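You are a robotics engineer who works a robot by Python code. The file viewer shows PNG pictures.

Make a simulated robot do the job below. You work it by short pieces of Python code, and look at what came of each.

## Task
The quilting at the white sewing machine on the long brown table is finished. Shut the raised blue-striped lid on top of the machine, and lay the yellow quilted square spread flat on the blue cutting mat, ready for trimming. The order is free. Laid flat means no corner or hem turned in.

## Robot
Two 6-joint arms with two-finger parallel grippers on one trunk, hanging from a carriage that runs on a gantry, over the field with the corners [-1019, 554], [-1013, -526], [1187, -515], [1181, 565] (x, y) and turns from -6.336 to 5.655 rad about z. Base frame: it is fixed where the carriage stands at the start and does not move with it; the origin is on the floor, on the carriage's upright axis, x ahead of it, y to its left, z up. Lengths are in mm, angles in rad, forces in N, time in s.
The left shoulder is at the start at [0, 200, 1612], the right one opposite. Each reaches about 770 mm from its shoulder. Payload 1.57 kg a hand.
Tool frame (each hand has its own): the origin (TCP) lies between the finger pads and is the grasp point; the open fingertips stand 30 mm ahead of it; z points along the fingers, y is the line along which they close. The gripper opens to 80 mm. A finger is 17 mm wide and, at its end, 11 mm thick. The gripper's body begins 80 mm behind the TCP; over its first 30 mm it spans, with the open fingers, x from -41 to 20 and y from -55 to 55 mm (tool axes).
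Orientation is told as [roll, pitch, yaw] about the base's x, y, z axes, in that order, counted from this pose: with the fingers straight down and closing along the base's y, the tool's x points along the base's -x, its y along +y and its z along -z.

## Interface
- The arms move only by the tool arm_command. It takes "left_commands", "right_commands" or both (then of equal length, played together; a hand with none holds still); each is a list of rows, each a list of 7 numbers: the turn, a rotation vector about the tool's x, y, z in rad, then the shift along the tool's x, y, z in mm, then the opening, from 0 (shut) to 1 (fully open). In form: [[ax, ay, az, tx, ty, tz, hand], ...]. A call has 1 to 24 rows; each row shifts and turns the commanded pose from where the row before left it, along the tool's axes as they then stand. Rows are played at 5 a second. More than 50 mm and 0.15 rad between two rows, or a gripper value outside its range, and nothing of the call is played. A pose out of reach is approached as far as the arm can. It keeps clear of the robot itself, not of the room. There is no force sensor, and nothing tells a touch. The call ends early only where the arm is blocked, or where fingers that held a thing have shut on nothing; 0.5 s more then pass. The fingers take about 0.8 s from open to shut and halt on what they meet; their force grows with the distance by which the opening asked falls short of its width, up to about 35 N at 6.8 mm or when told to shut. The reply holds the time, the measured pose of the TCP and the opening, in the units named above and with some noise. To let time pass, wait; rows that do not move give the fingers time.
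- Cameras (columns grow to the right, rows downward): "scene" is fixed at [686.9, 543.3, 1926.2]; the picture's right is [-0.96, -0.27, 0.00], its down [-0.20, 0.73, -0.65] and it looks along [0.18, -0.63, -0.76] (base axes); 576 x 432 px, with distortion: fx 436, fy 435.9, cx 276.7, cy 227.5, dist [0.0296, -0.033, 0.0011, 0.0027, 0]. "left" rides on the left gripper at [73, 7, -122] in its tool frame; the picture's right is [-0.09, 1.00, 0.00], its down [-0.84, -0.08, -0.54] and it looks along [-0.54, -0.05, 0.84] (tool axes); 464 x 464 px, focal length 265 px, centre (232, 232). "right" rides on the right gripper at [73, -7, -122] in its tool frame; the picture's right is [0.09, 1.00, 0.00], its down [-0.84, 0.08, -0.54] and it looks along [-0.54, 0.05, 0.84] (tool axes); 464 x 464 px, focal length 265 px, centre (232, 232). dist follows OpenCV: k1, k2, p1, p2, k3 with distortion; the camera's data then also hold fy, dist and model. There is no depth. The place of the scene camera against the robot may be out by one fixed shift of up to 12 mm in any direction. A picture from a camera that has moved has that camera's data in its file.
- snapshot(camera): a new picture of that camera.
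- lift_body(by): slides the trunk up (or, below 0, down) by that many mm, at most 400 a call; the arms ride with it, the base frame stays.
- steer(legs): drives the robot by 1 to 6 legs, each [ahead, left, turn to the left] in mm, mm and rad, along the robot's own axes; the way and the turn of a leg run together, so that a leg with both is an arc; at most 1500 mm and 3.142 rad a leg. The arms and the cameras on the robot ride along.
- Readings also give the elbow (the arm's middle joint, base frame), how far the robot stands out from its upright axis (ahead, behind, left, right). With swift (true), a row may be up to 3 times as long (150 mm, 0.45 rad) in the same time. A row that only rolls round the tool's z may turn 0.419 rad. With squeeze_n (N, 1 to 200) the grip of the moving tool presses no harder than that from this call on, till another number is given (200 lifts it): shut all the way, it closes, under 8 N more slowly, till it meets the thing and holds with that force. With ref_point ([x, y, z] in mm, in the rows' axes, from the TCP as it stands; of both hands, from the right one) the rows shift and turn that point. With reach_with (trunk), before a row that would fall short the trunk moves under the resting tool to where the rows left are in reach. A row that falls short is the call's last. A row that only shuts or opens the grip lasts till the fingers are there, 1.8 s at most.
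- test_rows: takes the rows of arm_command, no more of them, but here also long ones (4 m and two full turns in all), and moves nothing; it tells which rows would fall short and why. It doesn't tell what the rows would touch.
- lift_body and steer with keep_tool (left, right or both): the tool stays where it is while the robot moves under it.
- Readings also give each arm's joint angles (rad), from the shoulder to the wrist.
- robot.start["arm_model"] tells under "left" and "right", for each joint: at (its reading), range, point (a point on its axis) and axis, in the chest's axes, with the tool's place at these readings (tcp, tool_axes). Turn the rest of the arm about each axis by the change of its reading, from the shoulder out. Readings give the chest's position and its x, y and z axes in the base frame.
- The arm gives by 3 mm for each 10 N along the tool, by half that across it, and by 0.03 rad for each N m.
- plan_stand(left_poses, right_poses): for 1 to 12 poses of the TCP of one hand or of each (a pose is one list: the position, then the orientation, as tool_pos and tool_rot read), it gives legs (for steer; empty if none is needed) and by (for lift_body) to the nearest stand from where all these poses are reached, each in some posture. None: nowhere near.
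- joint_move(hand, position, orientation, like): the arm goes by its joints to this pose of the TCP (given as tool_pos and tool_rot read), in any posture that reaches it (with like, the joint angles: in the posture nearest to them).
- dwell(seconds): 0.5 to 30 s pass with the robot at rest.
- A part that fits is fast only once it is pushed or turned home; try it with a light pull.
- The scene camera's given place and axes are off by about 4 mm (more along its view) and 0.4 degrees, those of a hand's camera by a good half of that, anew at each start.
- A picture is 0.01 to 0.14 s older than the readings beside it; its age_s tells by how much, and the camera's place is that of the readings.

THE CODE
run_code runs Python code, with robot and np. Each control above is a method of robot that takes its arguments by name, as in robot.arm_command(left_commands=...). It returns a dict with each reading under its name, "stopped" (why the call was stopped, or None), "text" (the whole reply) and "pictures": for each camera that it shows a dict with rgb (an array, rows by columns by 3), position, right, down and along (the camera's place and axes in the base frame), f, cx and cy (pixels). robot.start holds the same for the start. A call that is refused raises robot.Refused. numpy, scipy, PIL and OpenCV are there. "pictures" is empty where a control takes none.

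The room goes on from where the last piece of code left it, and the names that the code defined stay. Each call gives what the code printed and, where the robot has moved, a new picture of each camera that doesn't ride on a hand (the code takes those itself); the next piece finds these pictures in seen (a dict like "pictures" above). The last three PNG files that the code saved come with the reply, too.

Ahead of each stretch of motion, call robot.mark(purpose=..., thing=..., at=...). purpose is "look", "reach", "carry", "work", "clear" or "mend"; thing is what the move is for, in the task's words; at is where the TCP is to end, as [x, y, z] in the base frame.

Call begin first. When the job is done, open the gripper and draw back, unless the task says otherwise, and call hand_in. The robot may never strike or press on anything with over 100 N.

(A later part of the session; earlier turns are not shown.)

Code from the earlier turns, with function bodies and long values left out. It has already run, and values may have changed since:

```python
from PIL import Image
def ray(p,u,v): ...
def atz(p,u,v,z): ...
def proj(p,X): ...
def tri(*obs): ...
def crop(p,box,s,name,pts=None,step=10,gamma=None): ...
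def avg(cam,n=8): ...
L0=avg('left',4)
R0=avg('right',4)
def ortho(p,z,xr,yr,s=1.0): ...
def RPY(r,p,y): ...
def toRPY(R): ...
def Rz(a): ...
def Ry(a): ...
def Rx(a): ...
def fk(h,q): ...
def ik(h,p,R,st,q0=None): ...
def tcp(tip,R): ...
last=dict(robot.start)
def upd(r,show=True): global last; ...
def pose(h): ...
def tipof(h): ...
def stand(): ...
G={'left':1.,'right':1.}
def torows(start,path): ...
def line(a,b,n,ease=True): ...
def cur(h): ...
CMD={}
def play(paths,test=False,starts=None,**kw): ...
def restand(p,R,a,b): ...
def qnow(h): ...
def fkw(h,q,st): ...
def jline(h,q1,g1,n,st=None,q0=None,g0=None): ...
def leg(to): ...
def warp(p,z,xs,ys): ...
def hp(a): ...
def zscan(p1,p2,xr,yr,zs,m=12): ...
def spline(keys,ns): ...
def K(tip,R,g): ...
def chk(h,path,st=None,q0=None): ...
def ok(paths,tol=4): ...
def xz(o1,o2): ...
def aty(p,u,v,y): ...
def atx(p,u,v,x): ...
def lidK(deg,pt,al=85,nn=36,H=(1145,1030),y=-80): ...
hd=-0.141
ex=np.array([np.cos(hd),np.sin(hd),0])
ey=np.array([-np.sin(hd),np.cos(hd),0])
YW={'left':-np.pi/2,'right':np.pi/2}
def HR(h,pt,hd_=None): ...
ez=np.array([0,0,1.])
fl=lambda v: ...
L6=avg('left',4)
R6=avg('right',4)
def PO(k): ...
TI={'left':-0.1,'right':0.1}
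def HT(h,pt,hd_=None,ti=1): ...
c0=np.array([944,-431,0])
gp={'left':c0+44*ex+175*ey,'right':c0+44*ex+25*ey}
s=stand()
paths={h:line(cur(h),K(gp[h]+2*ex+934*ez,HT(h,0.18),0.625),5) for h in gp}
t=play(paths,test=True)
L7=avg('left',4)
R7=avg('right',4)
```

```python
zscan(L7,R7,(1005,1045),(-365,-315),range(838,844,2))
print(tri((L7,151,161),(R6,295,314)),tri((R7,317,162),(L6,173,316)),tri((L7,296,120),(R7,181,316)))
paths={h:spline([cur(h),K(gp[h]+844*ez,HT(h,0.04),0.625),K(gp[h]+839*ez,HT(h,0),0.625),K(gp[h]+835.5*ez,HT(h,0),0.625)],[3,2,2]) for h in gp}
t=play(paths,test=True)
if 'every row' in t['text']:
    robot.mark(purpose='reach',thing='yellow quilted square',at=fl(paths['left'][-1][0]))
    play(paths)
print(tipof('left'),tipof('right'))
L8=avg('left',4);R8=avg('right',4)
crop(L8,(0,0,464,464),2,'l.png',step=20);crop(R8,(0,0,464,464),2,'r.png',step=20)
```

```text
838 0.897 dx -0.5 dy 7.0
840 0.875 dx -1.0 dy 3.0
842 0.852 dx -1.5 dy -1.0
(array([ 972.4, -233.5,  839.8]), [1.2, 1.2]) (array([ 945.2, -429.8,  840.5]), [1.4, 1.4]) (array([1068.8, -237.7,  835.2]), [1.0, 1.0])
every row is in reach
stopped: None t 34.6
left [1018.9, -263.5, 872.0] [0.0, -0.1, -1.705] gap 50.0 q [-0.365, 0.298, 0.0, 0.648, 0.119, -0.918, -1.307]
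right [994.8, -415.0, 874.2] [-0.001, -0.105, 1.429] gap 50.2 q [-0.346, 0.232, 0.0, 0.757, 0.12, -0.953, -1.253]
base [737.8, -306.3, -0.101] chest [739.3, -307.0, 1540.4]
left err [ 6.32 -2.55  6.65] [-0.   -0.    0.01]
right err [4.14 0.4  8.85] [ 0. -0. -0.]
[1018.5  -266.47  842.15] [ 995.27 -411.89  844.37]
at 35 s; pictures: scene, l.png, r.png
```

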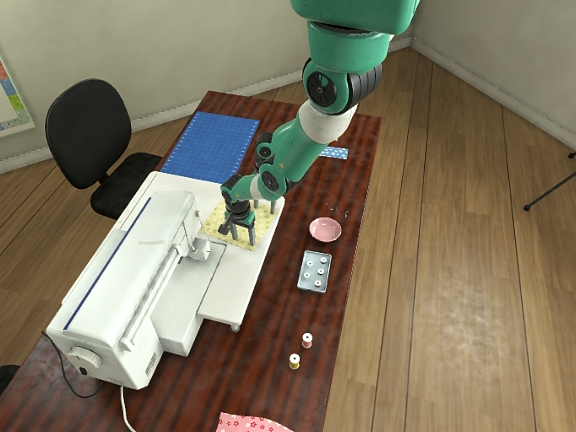

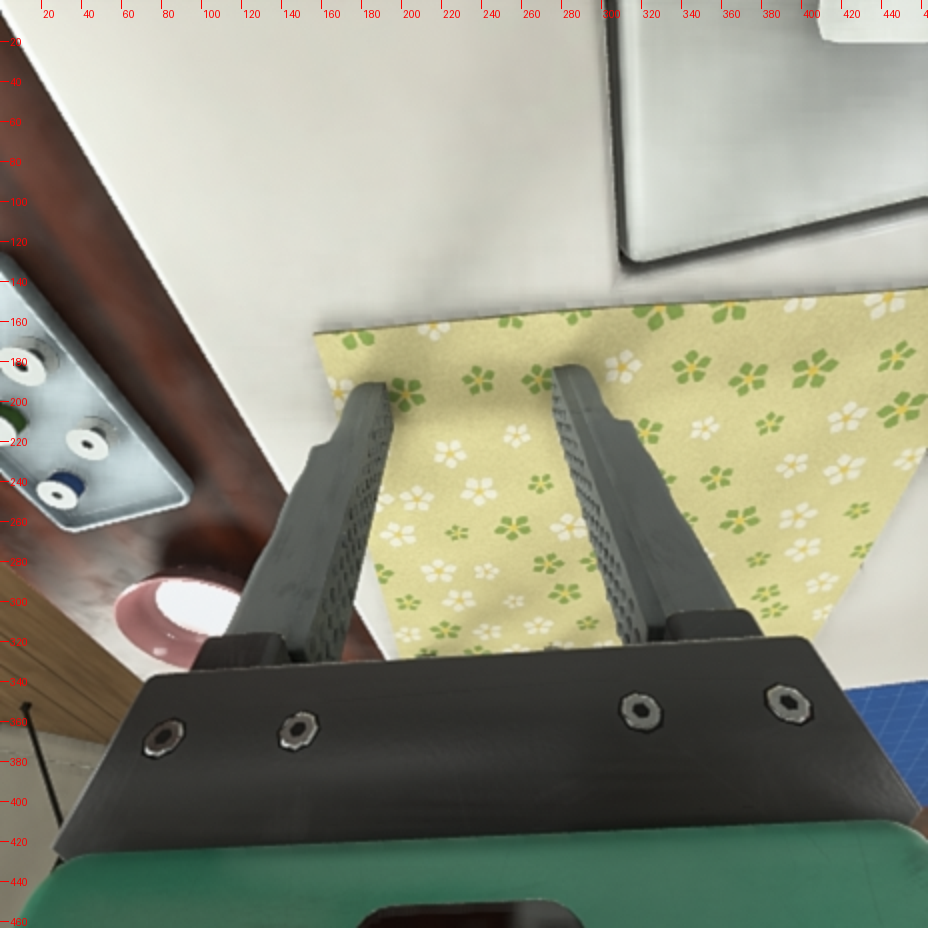

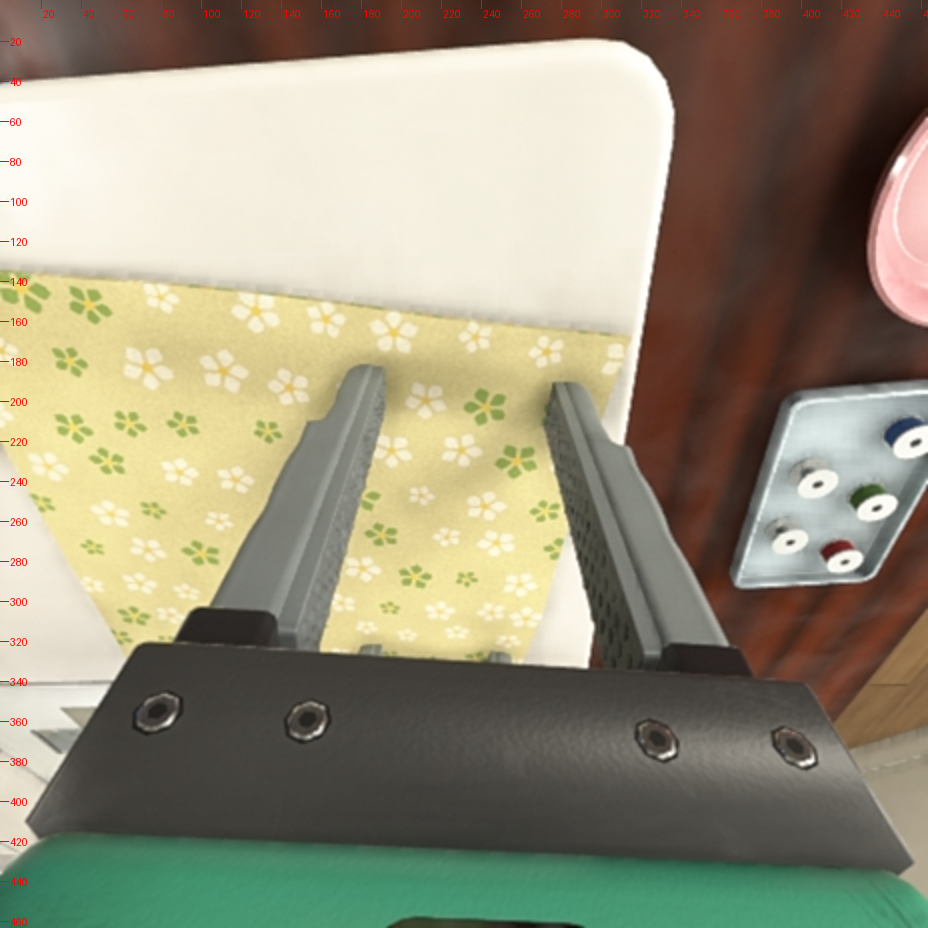

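```python
paths={h:[(CMD[h][0]+dz*ez,CMD[h][1],g) for dz,g in [(1,0.5),(2,0.375),(2,0.25),(2,0.125),(2,0.),(2,0.)]] for h in gp}
robot.mark(purpose='reach',thing='yellow quilted square',at=fl(paths['left'][-1][0]))
play(paths,starts=dict(CMD))
print(tipof('left'),tipof('right'))
L9=avg('left',4);R9=avg('right',4);S9=avg('scene',4)
crop(L9,(0,0,464,464),2,'l.png',step=20);crop(R9,(0,0,464,464),2,'r.png',step=20);crop(S9,(180,160,300,280),8,'s.png')
```

```text
stopped: None t 37.5
left [1017.5, -262.9, 874.2] [0.003, -0.103, -1.708] gap 9.1 q [-0.365, 0.295, 0.0, 0.656, 0.122, -0.922, -1.312]
right [996.7, -414.0, 872.8] [-0.001, -0.11, 1.428] gap 8.4 q [-0.346, 0.236, 0.0, 0.754, 0.124, -0.953, -1.257]
base [737.8, -306.3, -0.101] chest [739.2, -307.1, 1540.0]
left err [ 4.92 -1.95  6.85] [-0. -0.  0.]
right err [6.04 1.4  5.45] [ 0.01 -0.   -0.  ]
[1017.17 -265.97  844.36] [ 997.2  -410.74  842.98]
at 38 s; pictures: scene, l.png, r.png, s.png
```

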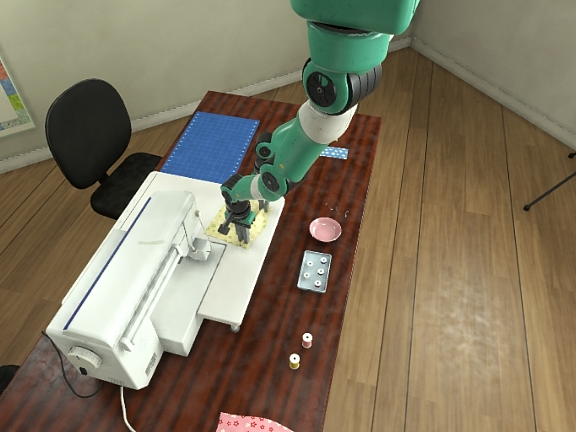

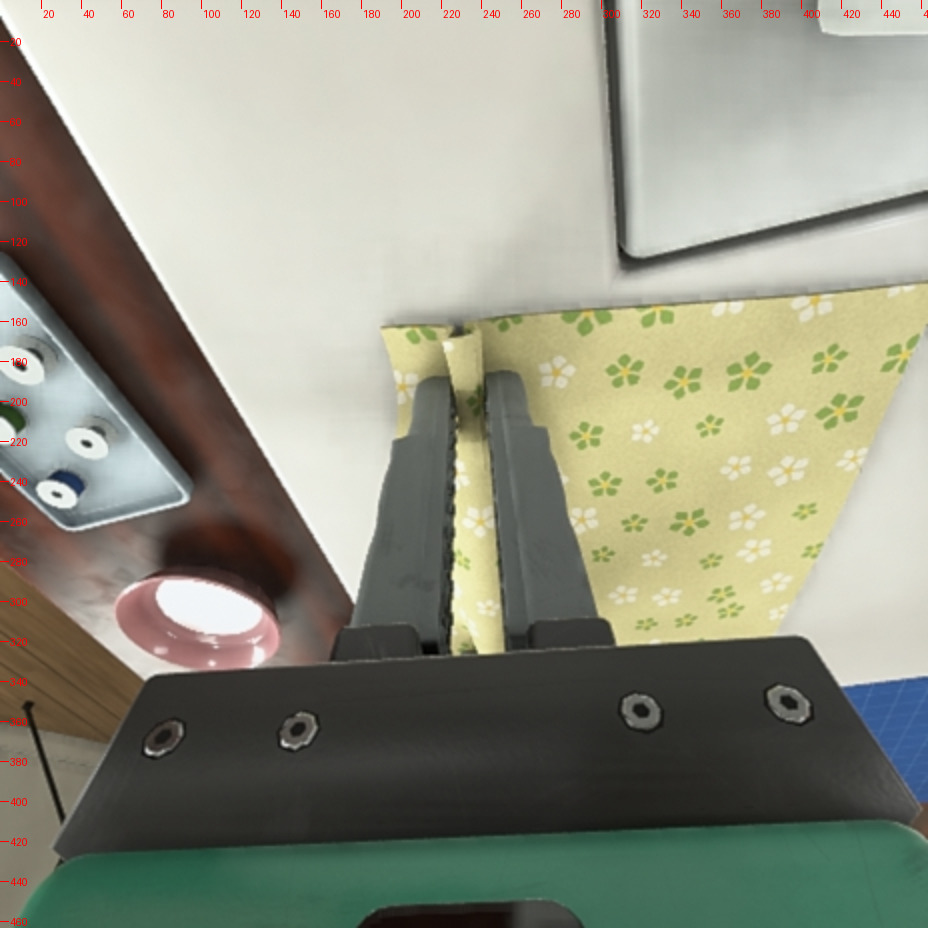

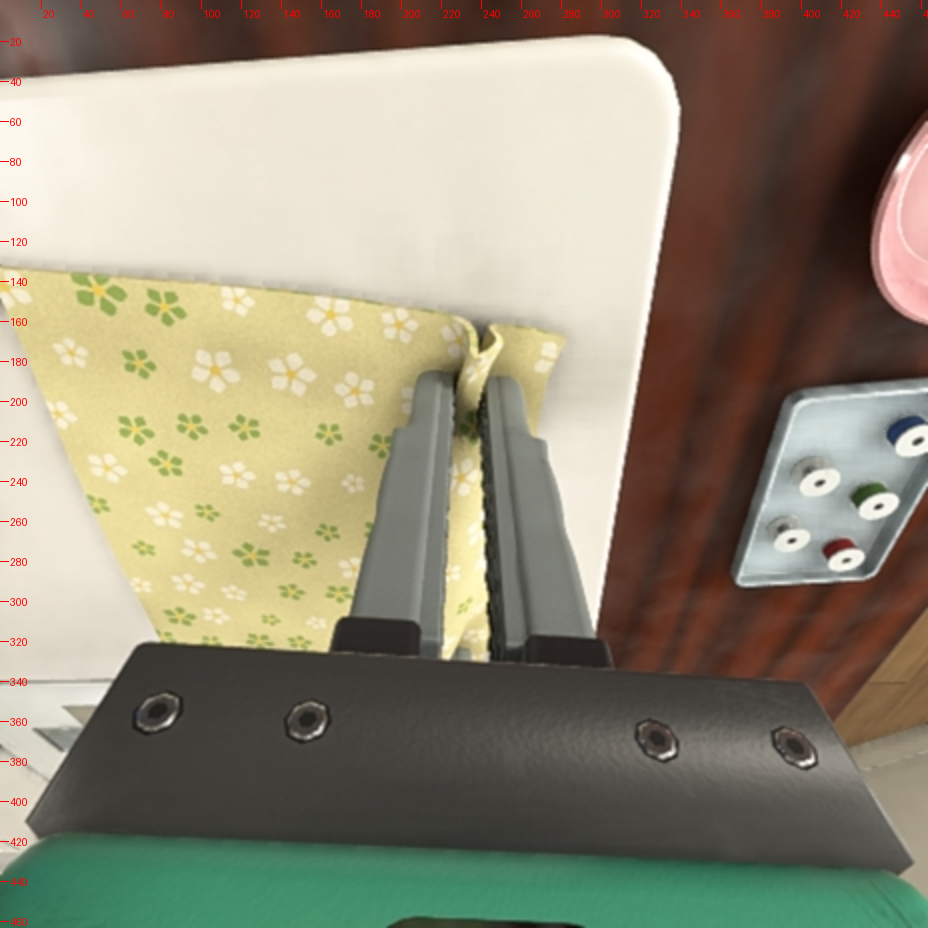

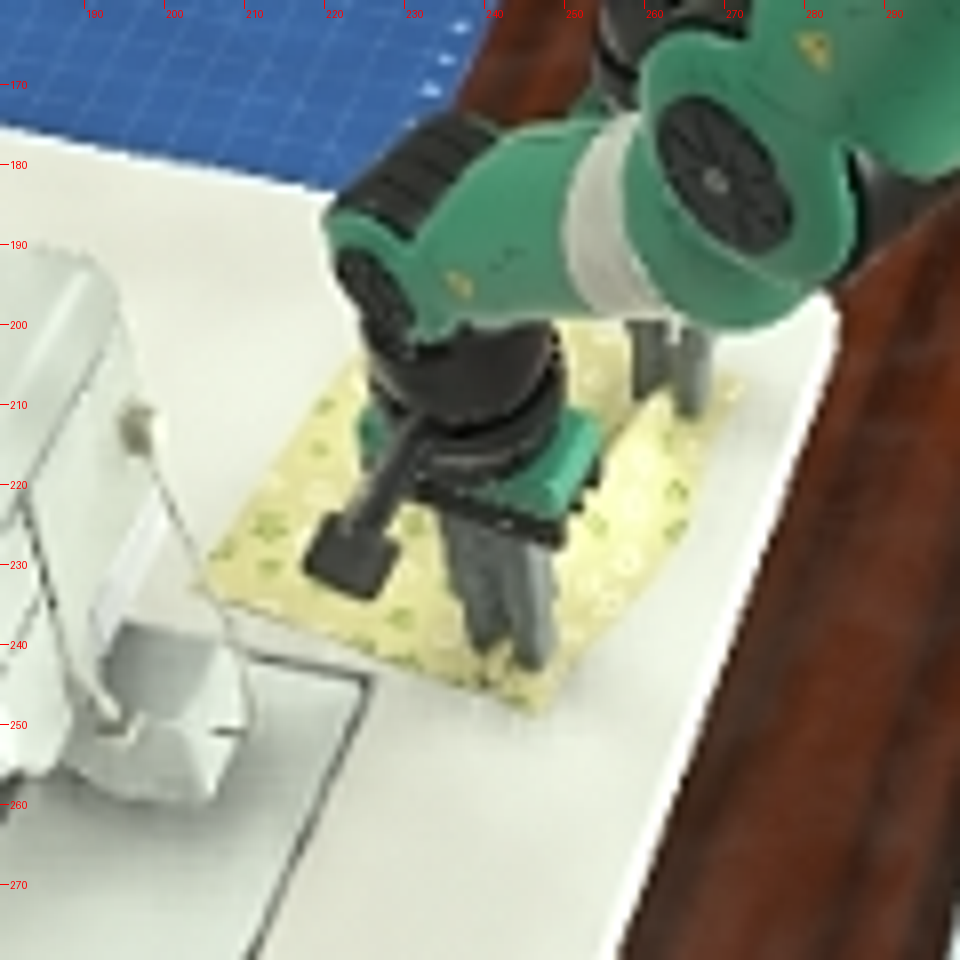

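```python
SEP=145.
def pair(mid,hh,pt,g=0.,ti=1,sep=None):
    e=np.array([-np.sin(hh),np.cos(hh),0]);sep=sep or SEP
    return {h:K(np.array(mid,float)+sg*sep/2*e,HT(h,pt,hh,ti),g) for h,sg in(('left',1),('right',-1))}
hm=-np.pi/2+0.03
for st in [(1175,-505,-1.15,1472),(1175,-505,-1.25,1468),(1175,-505,-1.35,1462)]:
    print(st)
    for mid,pt in [((1338,-810,915),0.9),((1338,-800,880),0.8),((1336,-735,805),0.45),((1335,-690,765),0.15),((1335,-675,753),0),((1335,-675,747),0)]:
        k=pair(mid,hm,pt);print(mid,*[(q.round(2),round(e,1)) for q,e in [ik(h,*k[h][:2],st) for h in k]])
```

```text
(1175, -505, -1.15, 1472)
(1338, -810, 915) (array([-0.05, -0.17,  1.47,  0.72, -0.57, -2.43]), 0.0) (array([-0.91, -0.07,  1.29, -0.99, -0.96,  0.13]), 38.5)
(1338, -800, 880) (array([-0.06, -0.13,  1.35,  0.65, -0.58, -2.38]), 0.0) (array([-0.94, -0.01,  1.16, -0.91, -0.96,  0.16]), 25.0)
(1336, -735, 805) (array([-0.07, -0.06,  1.17,  0.35, -0.74, -2.13]), 0.0) (array([-0.98,  0.06,  1.03, -0.52, -0.96,  0.05]), 0.0)
(1335, -690, 765) (array([-0.1 ,  0.09,  0.9 ,  0.18, -0.88, -1.98]), 0.0) (array([-0.88,  0.15,  0.81, -0.15, -0.83, -0.22]), 0.0)
(1335, -675, 753) (array([-0.13,  0.24,  0.63,  0.12, -0.89, -1.92]), 0.0) (array([-0.79,  0.24,  0.62,  0.05, -0.77, -0.43]), 0.0)
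(1335, -675, 747) (array([-0.13,  0.29,  0.5 ,  0.13, -0.81, -1.93]), 0.0) (array([-0.79,  0.29,  0.48,  0.06, -0.69, -0.43]), 0.0)
(1175, -505, -1.25, 1468)
(1338, -810, 915) (array([ 0.05, -0.24,  1.55,  0.71, -0.58, -2.42]), 0.0) (array([-0.97, -0.03,  1.28, -0.98, -0.96,  0.08]), 31.2)
(1338, -800, 880) (array([ 0.04, -0.2 ,  1.44,  0.63, -0.59, -2.36]), 0.0) (array([-0.99,  0.03,  1.15, -0.9 , -0.96,  0.11]), 18.3)
(1336, -735, 805) (array([ 0.03, -0.13,  1.27,  0.34, -0.76, -2.12]), 0.0) (array([-1.01,  0.09,  1.01, -0.51, -0.94, -0.02]), 0.0)
(1335, -690, 765) (array([-0.01, -0.  ,  1.03,  0.17, -0.92, -1.96]), 0.0) (array([-0.92,  0.19,  0.77, -0.14, -0.82, -0.28]), 0.0)
(1335, -675, 753) (array([-0.03,  0.13,  0.81,  0.12, -0.96, -1.9 ]), 2.1) (array([-0.84,  0.3 ,  0.54,  0.06, -0.75, -0.49]), 0.0)
(1335, -675, 747) (array([-0.03,  0.14,  0.76,  0.12, -0.93, -1.9 ]), 0.0) (array([-0.84,  0.39,  0.32,  0.07, -0.62, -0.5 ]), 0.0)
(1175, -505, -1.35, 1462)
(1338, -810, 915) (array([ 0.17, -0.31,  1.63,  0.71, -0.6 , -2.43]), 0.0) (array([-1.03,  0.01,  1.28, -0.96, -0.96,  0.02]), 24.6)
(1338, -800, 880) (array([ 0.16, -0.27,  1.53,  0.63, -0.61, -2.36]), 0.0) (array([-1.04,  0.06,  1.16, -0.88, -0.96,  0.04]), 12.7)
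(1336, -735, 805) (array([ 0.14, -0.21,  1.37,  0.34, -0.79, -2.12]), 0.0) (array([-1.05,  0.12,  1.01, -0.49, -0.93, -0.1 ]), 0.0)
(1335, -690, 765) (array([ 0.1 , -0.09,  1.16,  0.17, -0.96, -1.96]), 0.8) (array([-0.96,  0.22,  0.76, -0.13, -0.83, -0.35]), 0.0)
(1335, -675, 753) (array([ 0.07,  0.05,  0.9 ,  0.12, -0.96, -1.9 ]), 11.5) (array([-0.88,  0.35,  0.49,  0.07, -0.75, -0.55]), 0.0)
(1335, -675, 747) (array([ 0.07,  0.05,  0.88,  0.12, -0.96, -1.9 ]), 5.9) (array([-0.88,  0.45,  0.25,  0.08, -0.61, -0.56]), 1.2)
at 38 s; pictures: none, as the robot has not moved
```

```python
stC=(1178,-507,-1.15,1470)
for y in (-780,-820,-860):
  for z in (860,890):
    o=[]
    for pt in (0.6,0.75,0.9,1.05):
        k=pair((1345,y,z),hm,pt);o.append([round(ik(h,*k[h][:2],stC)[1],0) for h in k])
    print(y,z,o)
m0=(tipof('left')+tipof('right'))/2;print(m0)
keys=[pair(m0+[0,0,12],hd,0.12),pair((1030,-360,915),-0.2,0.5),pair((1060,-395,995),-0.33,0.85)]
paths={h:spline([(*CMD[h],0.)]+[k[h] for k in keys],[2,5,6]) for h in gp}
for h in gp: chk(h,paths[h][::2])
print([round(float(np.linalg.norm(a[0]+30*a[1][:,2]-b[0]-30*b[1][:,2])),1) for a,b in zip(paths['left'],paths['right'])])
print(max(np.linalg.norm(x[:3]) for x in torows(CMD['left'],paths['left'])))
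t=play(paths,test=True,starts=dict(CMD))
```

```text
-780 860 [[0.0, 24.0], [0.0, 25.0], [0.0, 31.0], [0.0, 34.0]]
-780 890 [[0.0, 43.0], [0.0, 42.0], [0.0, 47.0], [0.0, 58.0]]
-820 860 [[0.0, 9.0], [0.0, 6.0], [0.0, 9.0], [0.0, 15.0]]
-820 890 [[0.0, 29.0], [0.0, 23.0], [0.0, 24.0], [0.0, 33.0]]
-860 860 [[0.0, 0.0], [0.0, 0.0], [0.0, 0.0], [0.0, 2.0]]
-860 890 [[0.0, 16.0], [0.0, 6.0], [0.0, 3.0], [0.0, 9.0]]
[1007.18 -338.36  843.67]
left [1014. -265.  846.] [-0.38  0.2   0.83  0.09 -0.94 -1.28] 0.0
left [1021. -269.  866.] [-0.43  0.05  1.11  0.03 -0.95 -1.2 ] 0.0
left [1032. -278.  890.] [-0.49 -0.05  1.29 -0.07 -0.88 -1.13] 0.0
left [1044. -289.  915.] [-0.55 -0.11  1.4  -0.17 -0.8  -1.05] 0.0
left [1056. -300.  941.] [-0.59 -0.16  1.48 -0.26 -0.73 -1.  ] 0.0
left [1070. -313.  967.] [-0.61 -0.18  1.54 -0.33 -0.66 -0.99] 0.0
left [1083. -326.  995.] [-0.61 -0.19  1.59 -0.35 -0.59 -1.02] 0.0
right [ 994. -411.  846.] [-0.38  0.16  0.89  0.08 -0.96 -1.21] 0.0
right [1000. -412.  866.] [-0.42  0.02  1.15  0.01 -0.96 -1.12] 0.0
right [1008. -420.  890.] [-0.46 -0.11  1.35 -0.11 -0.89 -1.01] 0.0
right [1016. -431.  915.] [-0.51 -0.2   1.49 -0.26 -0.82 -0.86] 0.0
right [1023. -441.  941.] [-0.56 -0.27  1.58 -0.43 -0.79 -0.69] 0.0
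right [1030. -452.  967.] [-0.61 -0.32  1.65 -0.61 -0.79 -0.51] 0.0
right [1037. -464.  995.] [-0.66 -0.35  1.71 -0.77 -0.83 -0.35] 0.0
[147.1, 145.0, 144.0, 143.9, 144.3, 144.8, 145.0, 144.9, 144.9, 144.8, 144.8, 144.9, 145.0]
0.0820024970914088
every row is in reach
at 38 s; pictures: scene
```

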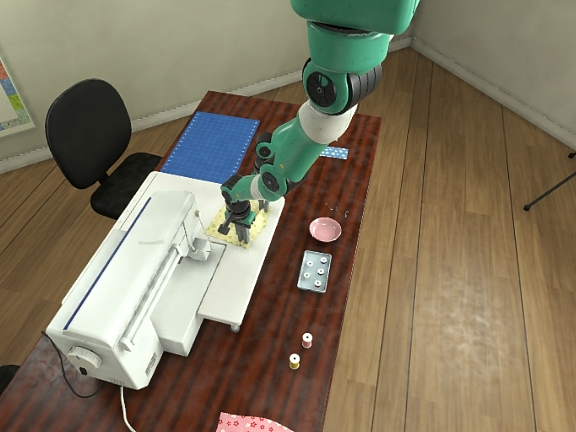

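```python
robot.mark(purpose='carry',thing='yellow quilted square',at=fl(paths['left'][-1][0]))
play(paths,starts=dict(CMD))
print(tipof('left'),tipof('right'),np.linalg.norm(tipof('left')-tipof('right')))
L10=avg('left',3);R10=avg('right',3);S10=avg('scene',4)
crop(L10,(0,0,464,464),2,'l.png',step=20);crop(R10,(0,0,464,464),2,'r.png',step=20);crop(S10,(160,120,300,260),7,'s.png')
```

```text
stopped: None t 40.8
left [1062.7, -317.6, 1014.3] [0.854, -0.068, -1.974] gap 7.1 q [-0.613, -0.188, 0.0, 1.585, -0.349, -0.585, -1.018]
right [1015.4, -458.8, 1016.3] [-0.852, -0.072, 1.318] gap 3.8 q [-0.642, -0.349, 0.0, 1.716, -0.757, -0.819, -0.372]
base [737.8, -306.3, -0.101] chest [738.1, -306.4, 1539.7]
left err [-0.55 -1.29 -0.4 ] [-0. -0.  0.]
right err [1.08 0.35 1.6 ] [ 0.01 -0.    0.  ]
[1082.98 -327.71  994.64] [1037.62 -463.07  996.6 ] 142.77699970682028
at 41 s; pictures: scene, l.png, r.png, s.png
```

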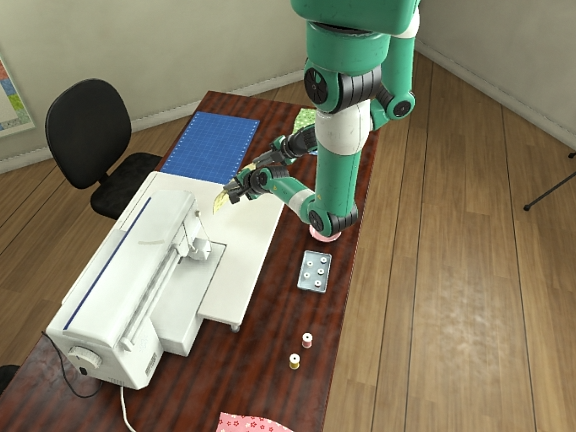

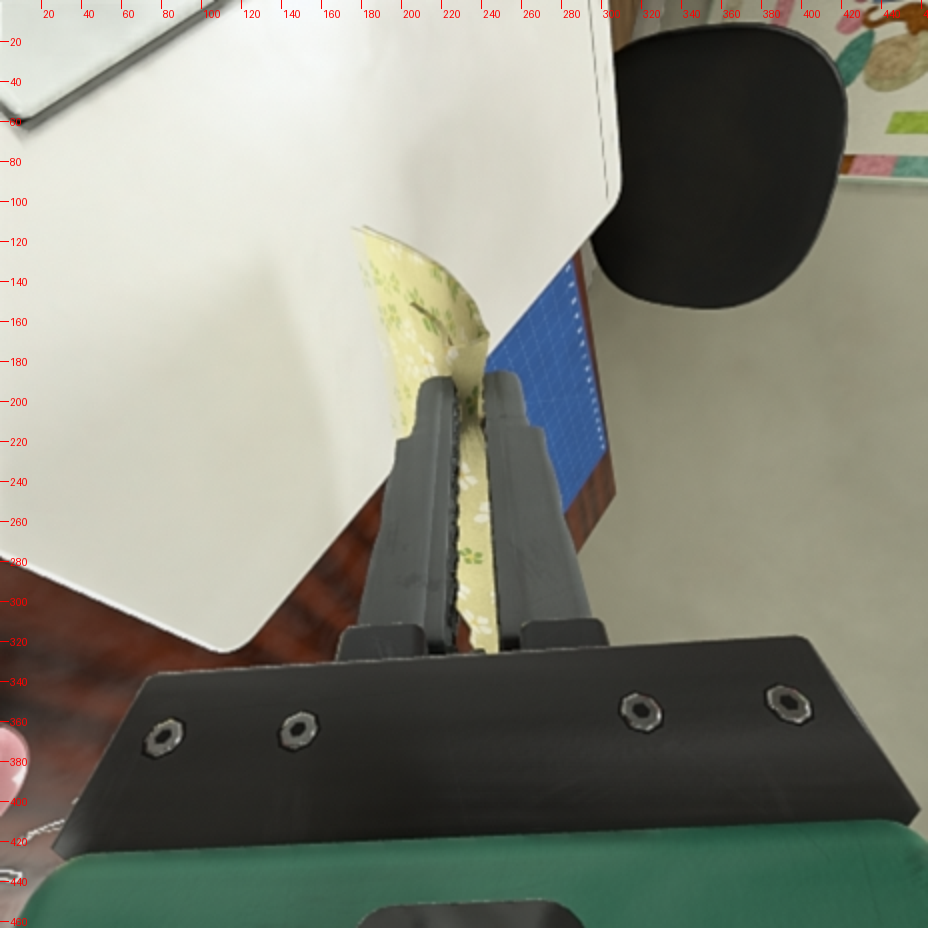

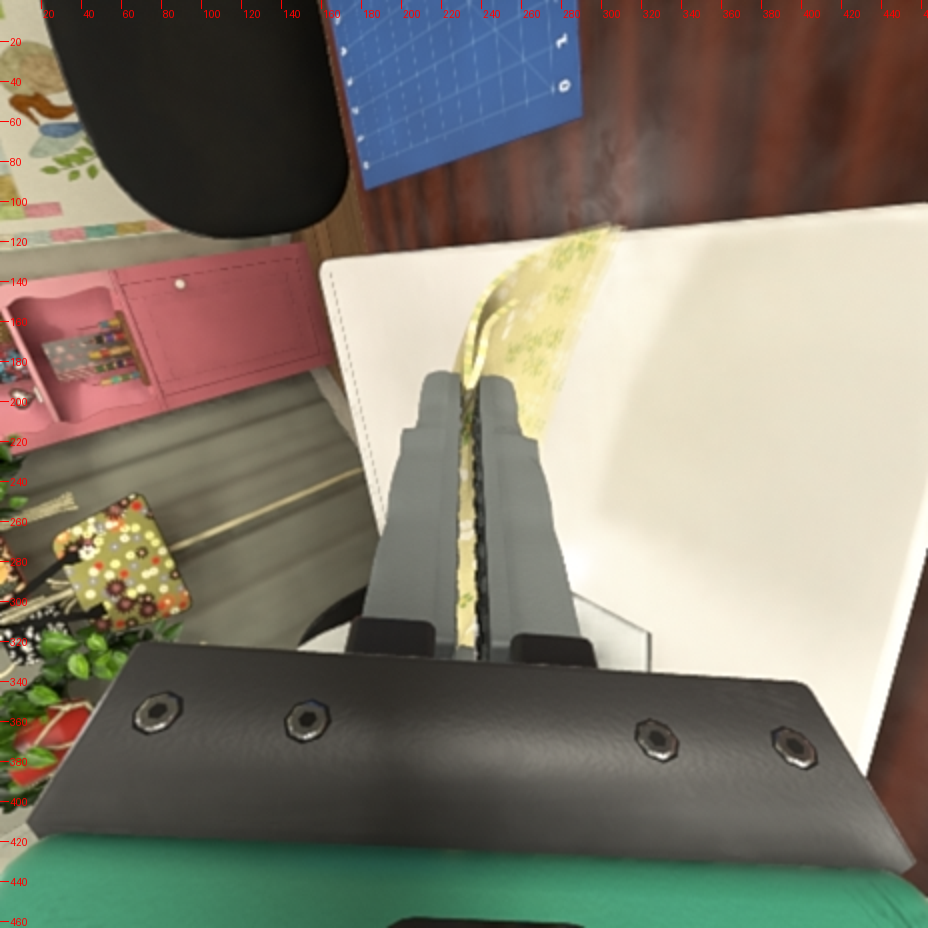

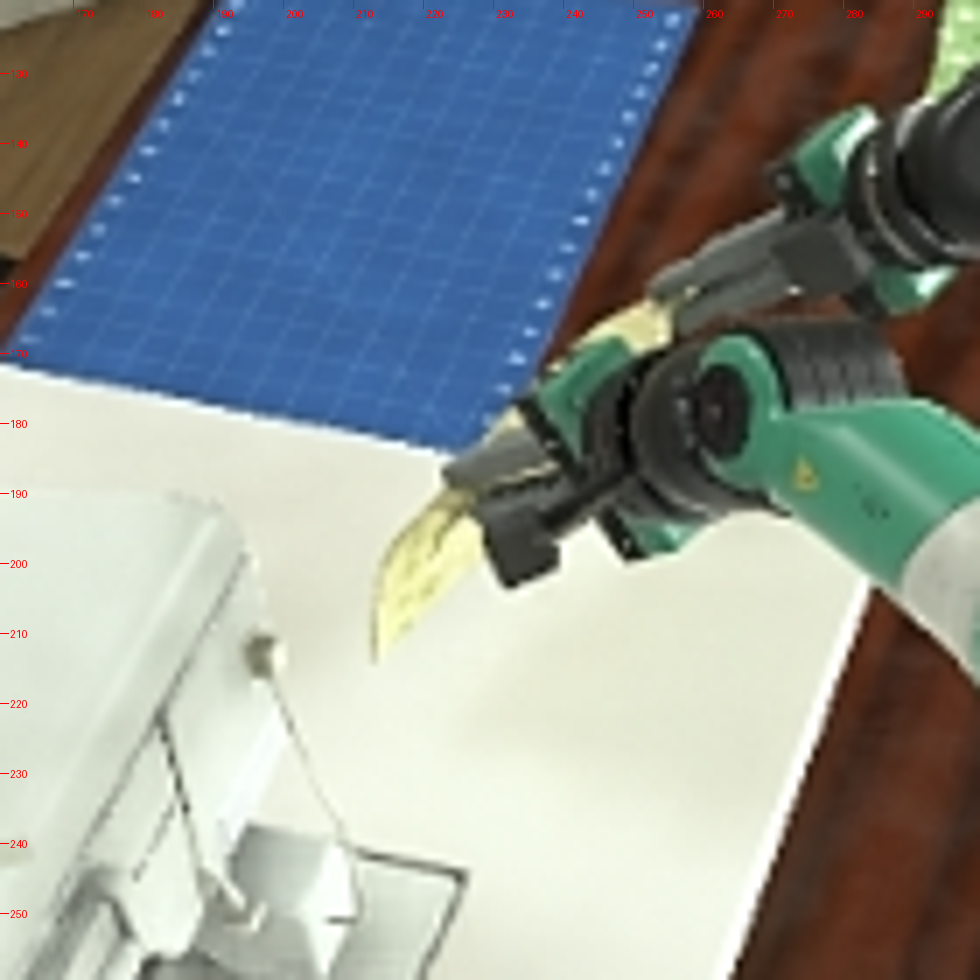

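```python
L10=avg('left',2);R10=avg('right',2);S10=avg('scene',3)
print('bottom corner',tri((L10,178,112),(S10,213,214)),'tip',tipof('left'))
def bodypts():
    pts=[]
    for h in gp:
        p,R=pose(h)
        for x in (-45,45):
            for y in (-60,60):
                for z in (-80,-150,-230): pts.append(p+R@[x,y,z])
        for y in (-25,30):
            for z in (-100,-145): pts.append(p+R@[98,y,z])
        pts.append(p+R@[25,0,30])
        e=np.array([np.cos(-.33),np.sin(-.33),0]);pts.append(p+R@[30,0,30]+60*e-125*ez)
    return np.array(pts)
def sweep(legs):
    s=stand();B=bodypts();out=[];c=np.array(s[:2]);h=s[2]
    for a,l,th in legs:
        for i in range(20):
            c=c+Rz(h+th/40)[:2,:2]@[a/20,l/20];h+=th/20
            X=(B-[s[0],s[1],0])@Rz(h-s[2]).T+[c[0],c[1],0]
            d=np.maximum(np.maximum(np.array([1120,-230,700])-X,X-np.array([1330,240,1072])),0)
            out.append((round(np.linalg.norm(d,axis=1).min()),round(c[0]),round(c[1])))
    return out
lg=leg(stC);print(lg,sweep([lg]))
```

```text
bottom corner (array([1141.5, -316.8,  886.9]), [0.7, 0.7]) tip [1082.98 -327.71  994.64]
[496.26732415007876, 100.08259430297821, -1.0463112686626754] [(44, 763, -305), (25, 789, -304), (12, 814, -305), (15, 839, -307), (21, 864, -311), (38, 889, -316), (58, 914, -322), (67, 938, -329), (82, 962, -338), (99, 985, -348), (118, 1008, -359), (139, 1030, -371), (161, 1051, -385), (185, 1072, -399), (210, 1092, -415), (236, 1111, -431), (263, 1129, -449), (291, 1147, -467), (320, 1163, -487), (350, 1178, -507)]
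at 41 s; pictures: none, as the robot has not moved
```

```python
def leg2(s,to):
    th=to[2]-s[2];d=Rz(-s[2])[:2,:2]@(np.array(to[:2])-s[:2])
    V=np.eye(2) if abs(th)<1e-6 else np.array([[np.sin(th),-(1-np.cos(th))],[1-np.cos(th),np.sin(th)]])/th
    v=np.linalg.solve(V,d);return [float(v[0]),float(v[1]),float(th)]
for mid in [(880,-420,-0.45),(900,-430,-0.6),(860,-420,-0.5)]:
    lgs=[leg2(stand(),mid),leg2(mid,stC)];o=sweep(lgs);print(mid,lgs,[x[0] for x in o],min(x[2] for x in o))
```

```text
(880, -420, -0.45) [[168.38635255773215, -70.84358112432463, -0.34631126866267564], [275.62148458787794, 156.33089455715862, -0.7]] [63, 54, 46, 40, 38, 42, 45, 47, 52, 56, 59, 65, 73, 83, 93, 105, 116, 127, 139, 147, 146, 148, 153, 160, 168, 176, 185, 195, 205, 215, 227, 238, 250, 263, 276, 290, 304, 319, 334, 350] -507
(900, -430, -0.6) [[196.5895332405856, -60.85521123444553, -0.4963112686626756], [240.31552039558025, 166.1060617363022, -0.5499999999999999]] [61, 50, 41, 38, 42, 45, 48, 54, 57, 65, 75, 88, 101, 115, 129, 139, 146, 154, 164, 174, 177, 182, 188, 194, 201, 208, 216, 224, 233, 241, 251, 260, 270, 280, 291, 302, 313, 325, 337, 350] -507
(860, -420, -0.5) [[151.1472884205536, -72.70032264871176, -0.39631126866267563], [284.6717815680576, 177.66286931288963, -0.6499999999999999]] [63, 55, 48, 43, 43, 47, 52, 55, 61, 65, 69, 76, 84, 94, 104, 116, 128, 140, 152, 163, 160, 160, 162, 168, 175, 183, 191, 201, 210, 220, 231, 242, 254, 266, 279, 292, 306, 320, 334, 350] -507
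at 41 s; pictures: none, as the robot has not moved
```

```python
tgt=restand(*pose('left'),stand(),(*stC[:3],stand()[3]))[0];print(tgt)
robot.mark(purpose='carry',thing='yellow quilted square',at=fl(tgt))
r=upd(robot.steer(legs=lgs));print(r['text'].split('chest axes')[1])
print(tipof('left'),tipof('right'),stand())
L11=avg('left',2);R11=avg('right',2);S11=avg('scene',3)
crop(L11,(0,0,464,464),2,'l.png',step=20);crop(R11,(0,0,464,464),2,'r.png',step=20)
```

```text
[1330.85 -793.58 1014.3 ]
stopped: stopped in leg 1: the robot was blocked (the scanner: something stands in the base's way); the commanded pose is now the measured one t 43.4
left [1065.0, -317.6, 1014.0] [0.851, -0.07, -1.975] gap 7.1 q [-0.613, -0.188, 0.0, 1.583, -0.351, -0.585, -1.018]
right [1015.1, -460.5, 1016.1] [-0.852, -0.073, 1.319] gap 3.8 q [-0.642, -0.349, 0.0, 1.716, -0.757, -0.817, -0.37]
base [738.9, -308.4, -0.104] chest [739.4, -306.7, 1540.0]
: [[0.9945, -0.1052, 0.0], [0.1052, 0.9945, 0.0], [0.0, 0.0, 1.0]]
stopped in leg 1: the robot was blocked (the scanner: something stands in the base's way); the commanded pose is now the measured one
[1085.2  -327.74  994.27] [1037.32 -464.73  996.4 ] (739.4, -306.7, np.float64(-0.10538986924596712), 1540.0)
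at 43 s; pictures: scene, l.png, r.png
```

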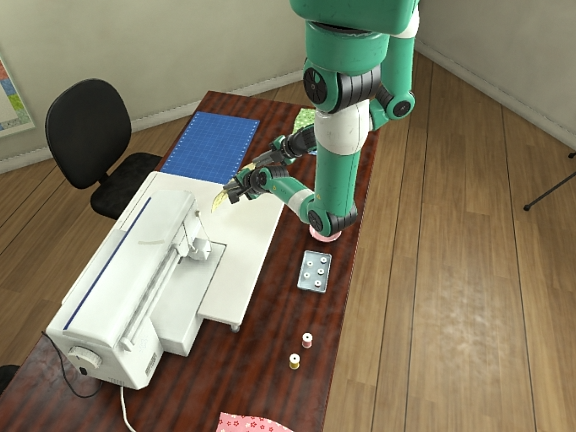

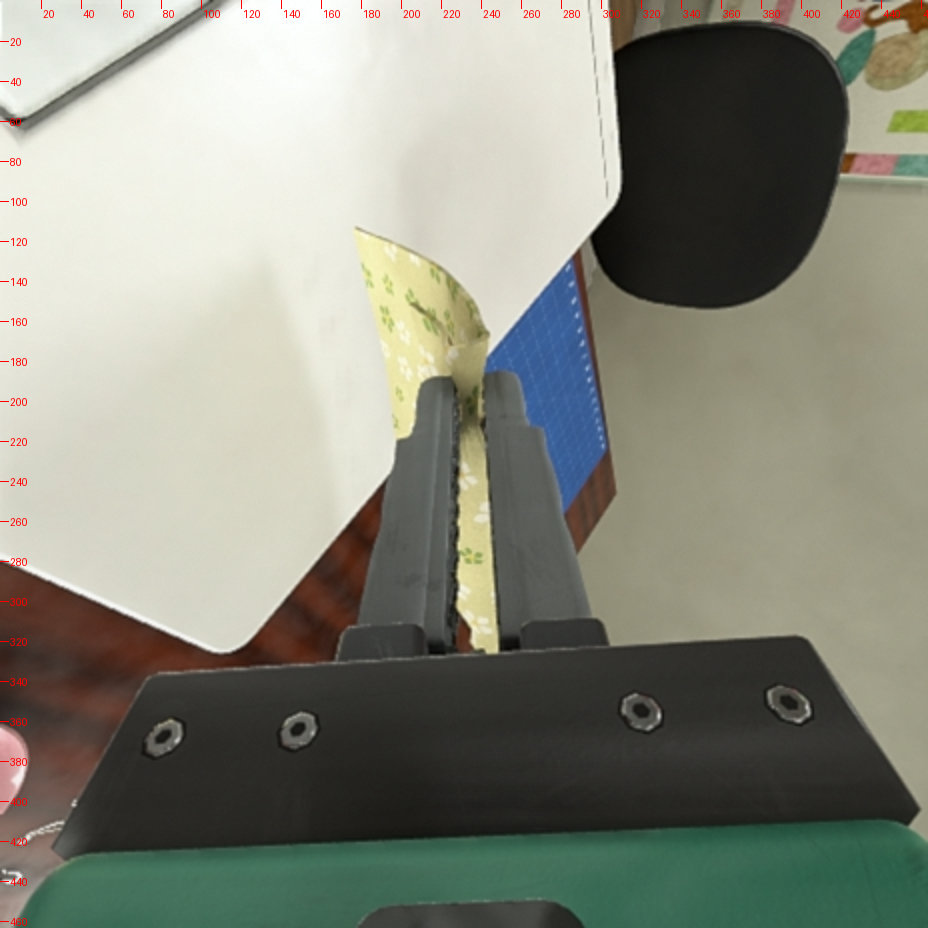

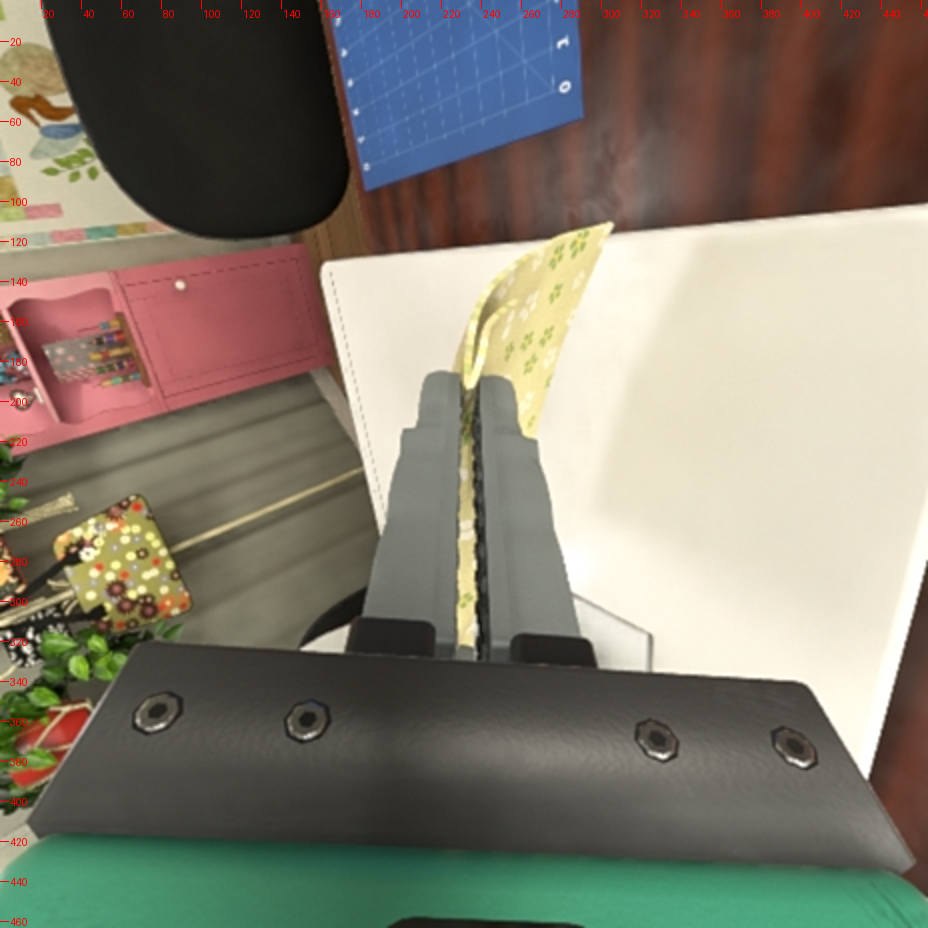

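```python
print('pedal',tri((L0,213,269),(R0,233,267)),atz(L0,205,268,0),atz(L0,221,266,0),atz(R0,225,265,0),atz(R0,241,266,0),'cord',atz(R0,243,257,0))
im=Image.new('RGB',(1200,1000))
im.paste(Image.fromarray(L0['rgb']).crop((160,230,310,292)).resize((1200,496),Image.BICUBIC),(0,0))
im.paste(Image.fromarray(R0['rgb']).crop((150,230,300,292)).resize((1200,496),Image.BICUBIC),(0,500));im.save('p.png')
s=stand()
qq={'left':np.array([-0.5,0.1,0.7,0,-0.8,0]),'right':np.array([-0.5,0.1,0.7,0,-0.8,0])}
def ask(x,y,hh=None):
    st=(x,y,s[2] if hh is None else hh,s[3])
    r=robot.plan_stand(**{h+'_poses':[PO(fkw(h,qq[h],st))] for h in qq})
    if r['legs'] is None: return None
    c=np.array(s[:2]);h=s[2]
    for a,l,th in r['legs']: c=c+Rz(h)[:2,:2]@[a,l];h+=th
    return c.round(0),round(h,2),r['by'],r['legs']
import time
for a,l in [(0,0),(75,0),(150,0),(225,0),(300,0),(375,0),(0,-150),(75,-150),(150,-150),(225,-150),(300,-150)]:
    w=np.array(s[:2])+Rz(s[2])[:2,:2]@[a,l];t0=time.time();print((a,l),w.round(0),ask(*w),round(time.time()-t0,1))
```

```text
pedal (array([1226.9,  -50.3,   29.8]), [2.4, 2.4]) [1244.19  -98.73    0.  ] [1238.16   -9.07    0.  ] [1238.69  -93.      0.  ] [1237.76   -4.88    0.  ] cord [1174.49   -1.11    0.  ]
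(0, 0) [ 739. -307.] (array([1112., -346.]), np.float64(-0.11), -100.0, [[375.0, 0.0, 0.0]]) 0.8
(75, 0) [ 814. -315.] (array([1112., -346.]), np.float64(-0.11), -100.0, [[375.0, 0.0, 0.0]]) 0.5
(150, 0) [ 889. -322.] (array([1112., -346.]), np.float64(-0.11), -100.0, [[375.0, 0.0, 0.0]]) 0.3
(225, 0) [ 963. -330.] (array([1186., -296.]), np.float64(-0.11), -100.0, [[442.7, 57.5, 0.0]]) 0.3
(300, 0) [1038. -338.] (array([1186., -296.]), np.float64(0.16), -100.0, [[442.7, 57.5, 0.0], [0.0, 0.0, 0.262]]) 0.4
(375, 0) [1112. -346.] None 0.8
(0, -150) [ 724. -456.] (array([1097., -495.]), np.float64(-0.11), -100.0, [[375.0, -150.0, 0.0]]) 0.8
(75, -150) [ 798. -464.] (array([1097., -495.]), np.float64(-0.11), -100.0, [[375.0, -150.0, 0.0]]) 0.4
(150, -150) [ 873. -472.] (array([1104., -421.]), np.float64(-0.11), -100.0, [[375.0, -75.0, 0.0]]) 0.4
(225, -150) [ 947. -480.] (array([1113., -512.]), np.float64(-0.11), -100.0, [[393.2, -164.4, 0.0]]) 0.3
(300, -150) [1022. -487.] (array([1187., -470.]), np.float64(-0.11), -100.0, [[461.9, -115.4, 0.0]]) 0.3
at 43 s; pictures: scene, p.png
```

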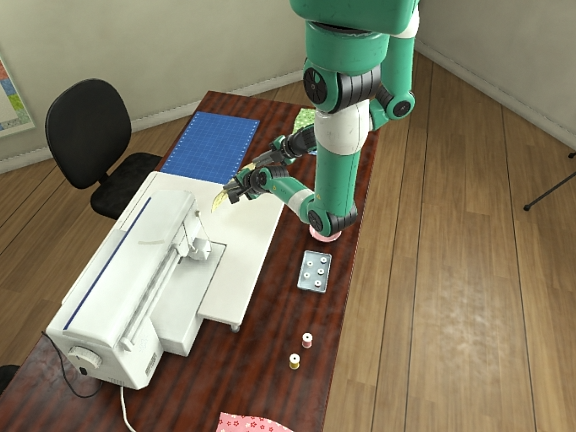

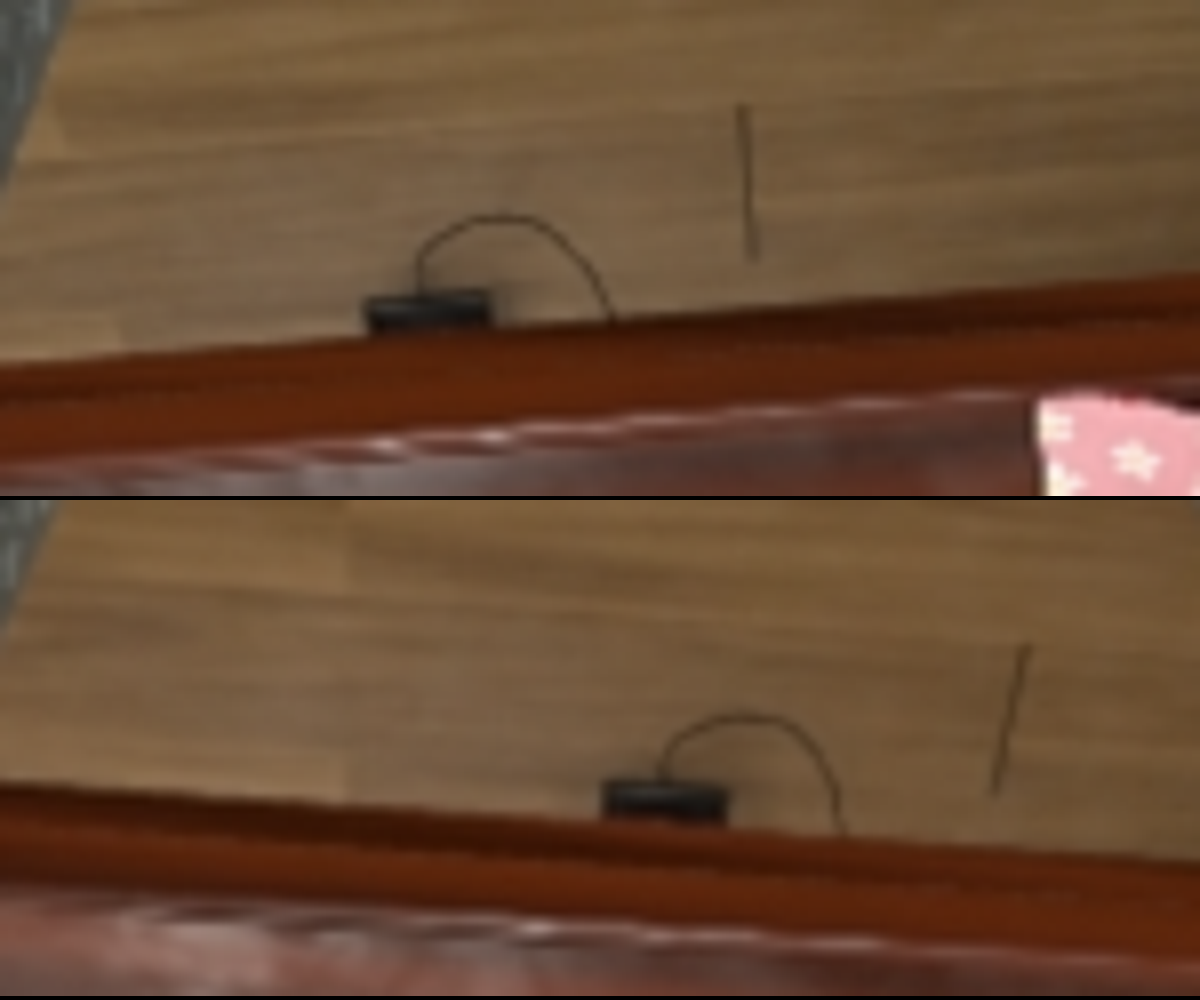

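```python
QS=[np.array([a,0.5,0.8,0,-0.5,0]) for a in (-0.4,0.3,1.5)]
def ask(x,y,hh=None):
    st=(x,y,s[2] if hh is None else hh,s[3])
    r=robot.plan_stand(**{h+'_poses':[PO(fkw(h,q,st)) for q in QS] for h in qq})
    if r['legs'] is None: return None
    c=np.array(s[:2]);h=s[2]
    for a,l,th in r['legs']: c=c+Rz(h)[:2,:2]@[a,l];h+=th
    return c.round(0),round(float(h),2),r['by']
for l in (-150,0,150,300,450,600,750):
  for a in (-150,-75,0,75,150,225,300,375):
    w=np.array(s[:2])+Rz(s[2])[:2,:2]@[a,l];o=ask(*w)
    print((a,l),w.round(0),'OK' if o is not None and np.linalg.norm(o[0]-w)<5 else '--',o)
```

```text
(-150, -150) [ 574. -440.] -- None
(-75, -150) [ 649. -448.] -- None
(0, -150) [ 724. -456.] -- None
(75, -150) [ 798. -464.] -- None
(150, -150) [ 873. -472.] -- None
(225, -150) [ 947. -480.] -- None
(300, -150) [1022. -487.] -- None
(375, -150) [1097. -495.] -- None
(-150, 0) [ 590. -291.] -- None
(-75, 0) [ 665. -299.] -- None
(0, 0) [ 739. -307.] -- None
(75, 0) [ 814. -315.] -- None
(150, 0) [ 889. -322.] -- None
(225, 0) [ 963. -330.] -- None
(300, 0) [1038. -338.] -- None
(375, 0) [1112. -346.] -- None
(-150, 150) [ 606. -142.] -- None
(-75, 150) [ 681. -150.] -- None
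(0, 150) [ 755. -158.] -- None
(75, 150) [ 830. -165.] -- None
(150, 150) [ 904. -173.] -- None
(225, 150) [ 979. -181.] -- None
(300, 150) [1054. -189.] -- None
(375, 150) [1128. -197.] -- None
(-150, 300) [622.   7.] -- None
(-75, 300) [696.  -0.] -- None
(0, 300) [771.  -8.] -- None
(75, 300) [846. -16.] -- None
(150, 300) [920. -24.] -- None
(225, 300) [995. -32.] -- None
(300, 300) [1069.  -40.] -- None
(375, 300) [1144.  -48.] -- None
(-150, 450) [638. 157.] -- None
(-75, 450) [712. 149.] -- None
(0, 450) [787. 141.] -- None
(75, 450) [861. 133.] -- None
(150, 450) [936. 125.] -- None
(225, 450) [1010.  117.] -- None
(300, 450) [1085.  109.] -- None
(375, 450) [1160.  101.] -- None
(-150, 600) [653. 306.] -- None
(-75, 600) [728. 298.] -- None
(0, 600) [803. 290.] -- None
(75, 600) [877. 282.] -- None
(150, 600) [952. 274.] -- None
(225, 600) [1026.  266.] -- None
(300, 600) [1101.  258.] -- None
(375, 600) [1175.  251.] -- None
(-150, 750) [669. 455.] -- None
(-75, 750) [744. 447.] -- None
(0, 750) [818. 439.] -- None
(75, 750) [893. 431.] -- None
(150, 750) [967. 423.] -- None
(225, 750) [1042.  415.] -- None
(300, 750) [1117.  408.] -- None
(375, 750) [1191.  400.] -- None
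at 43 s; pictures: scene
```

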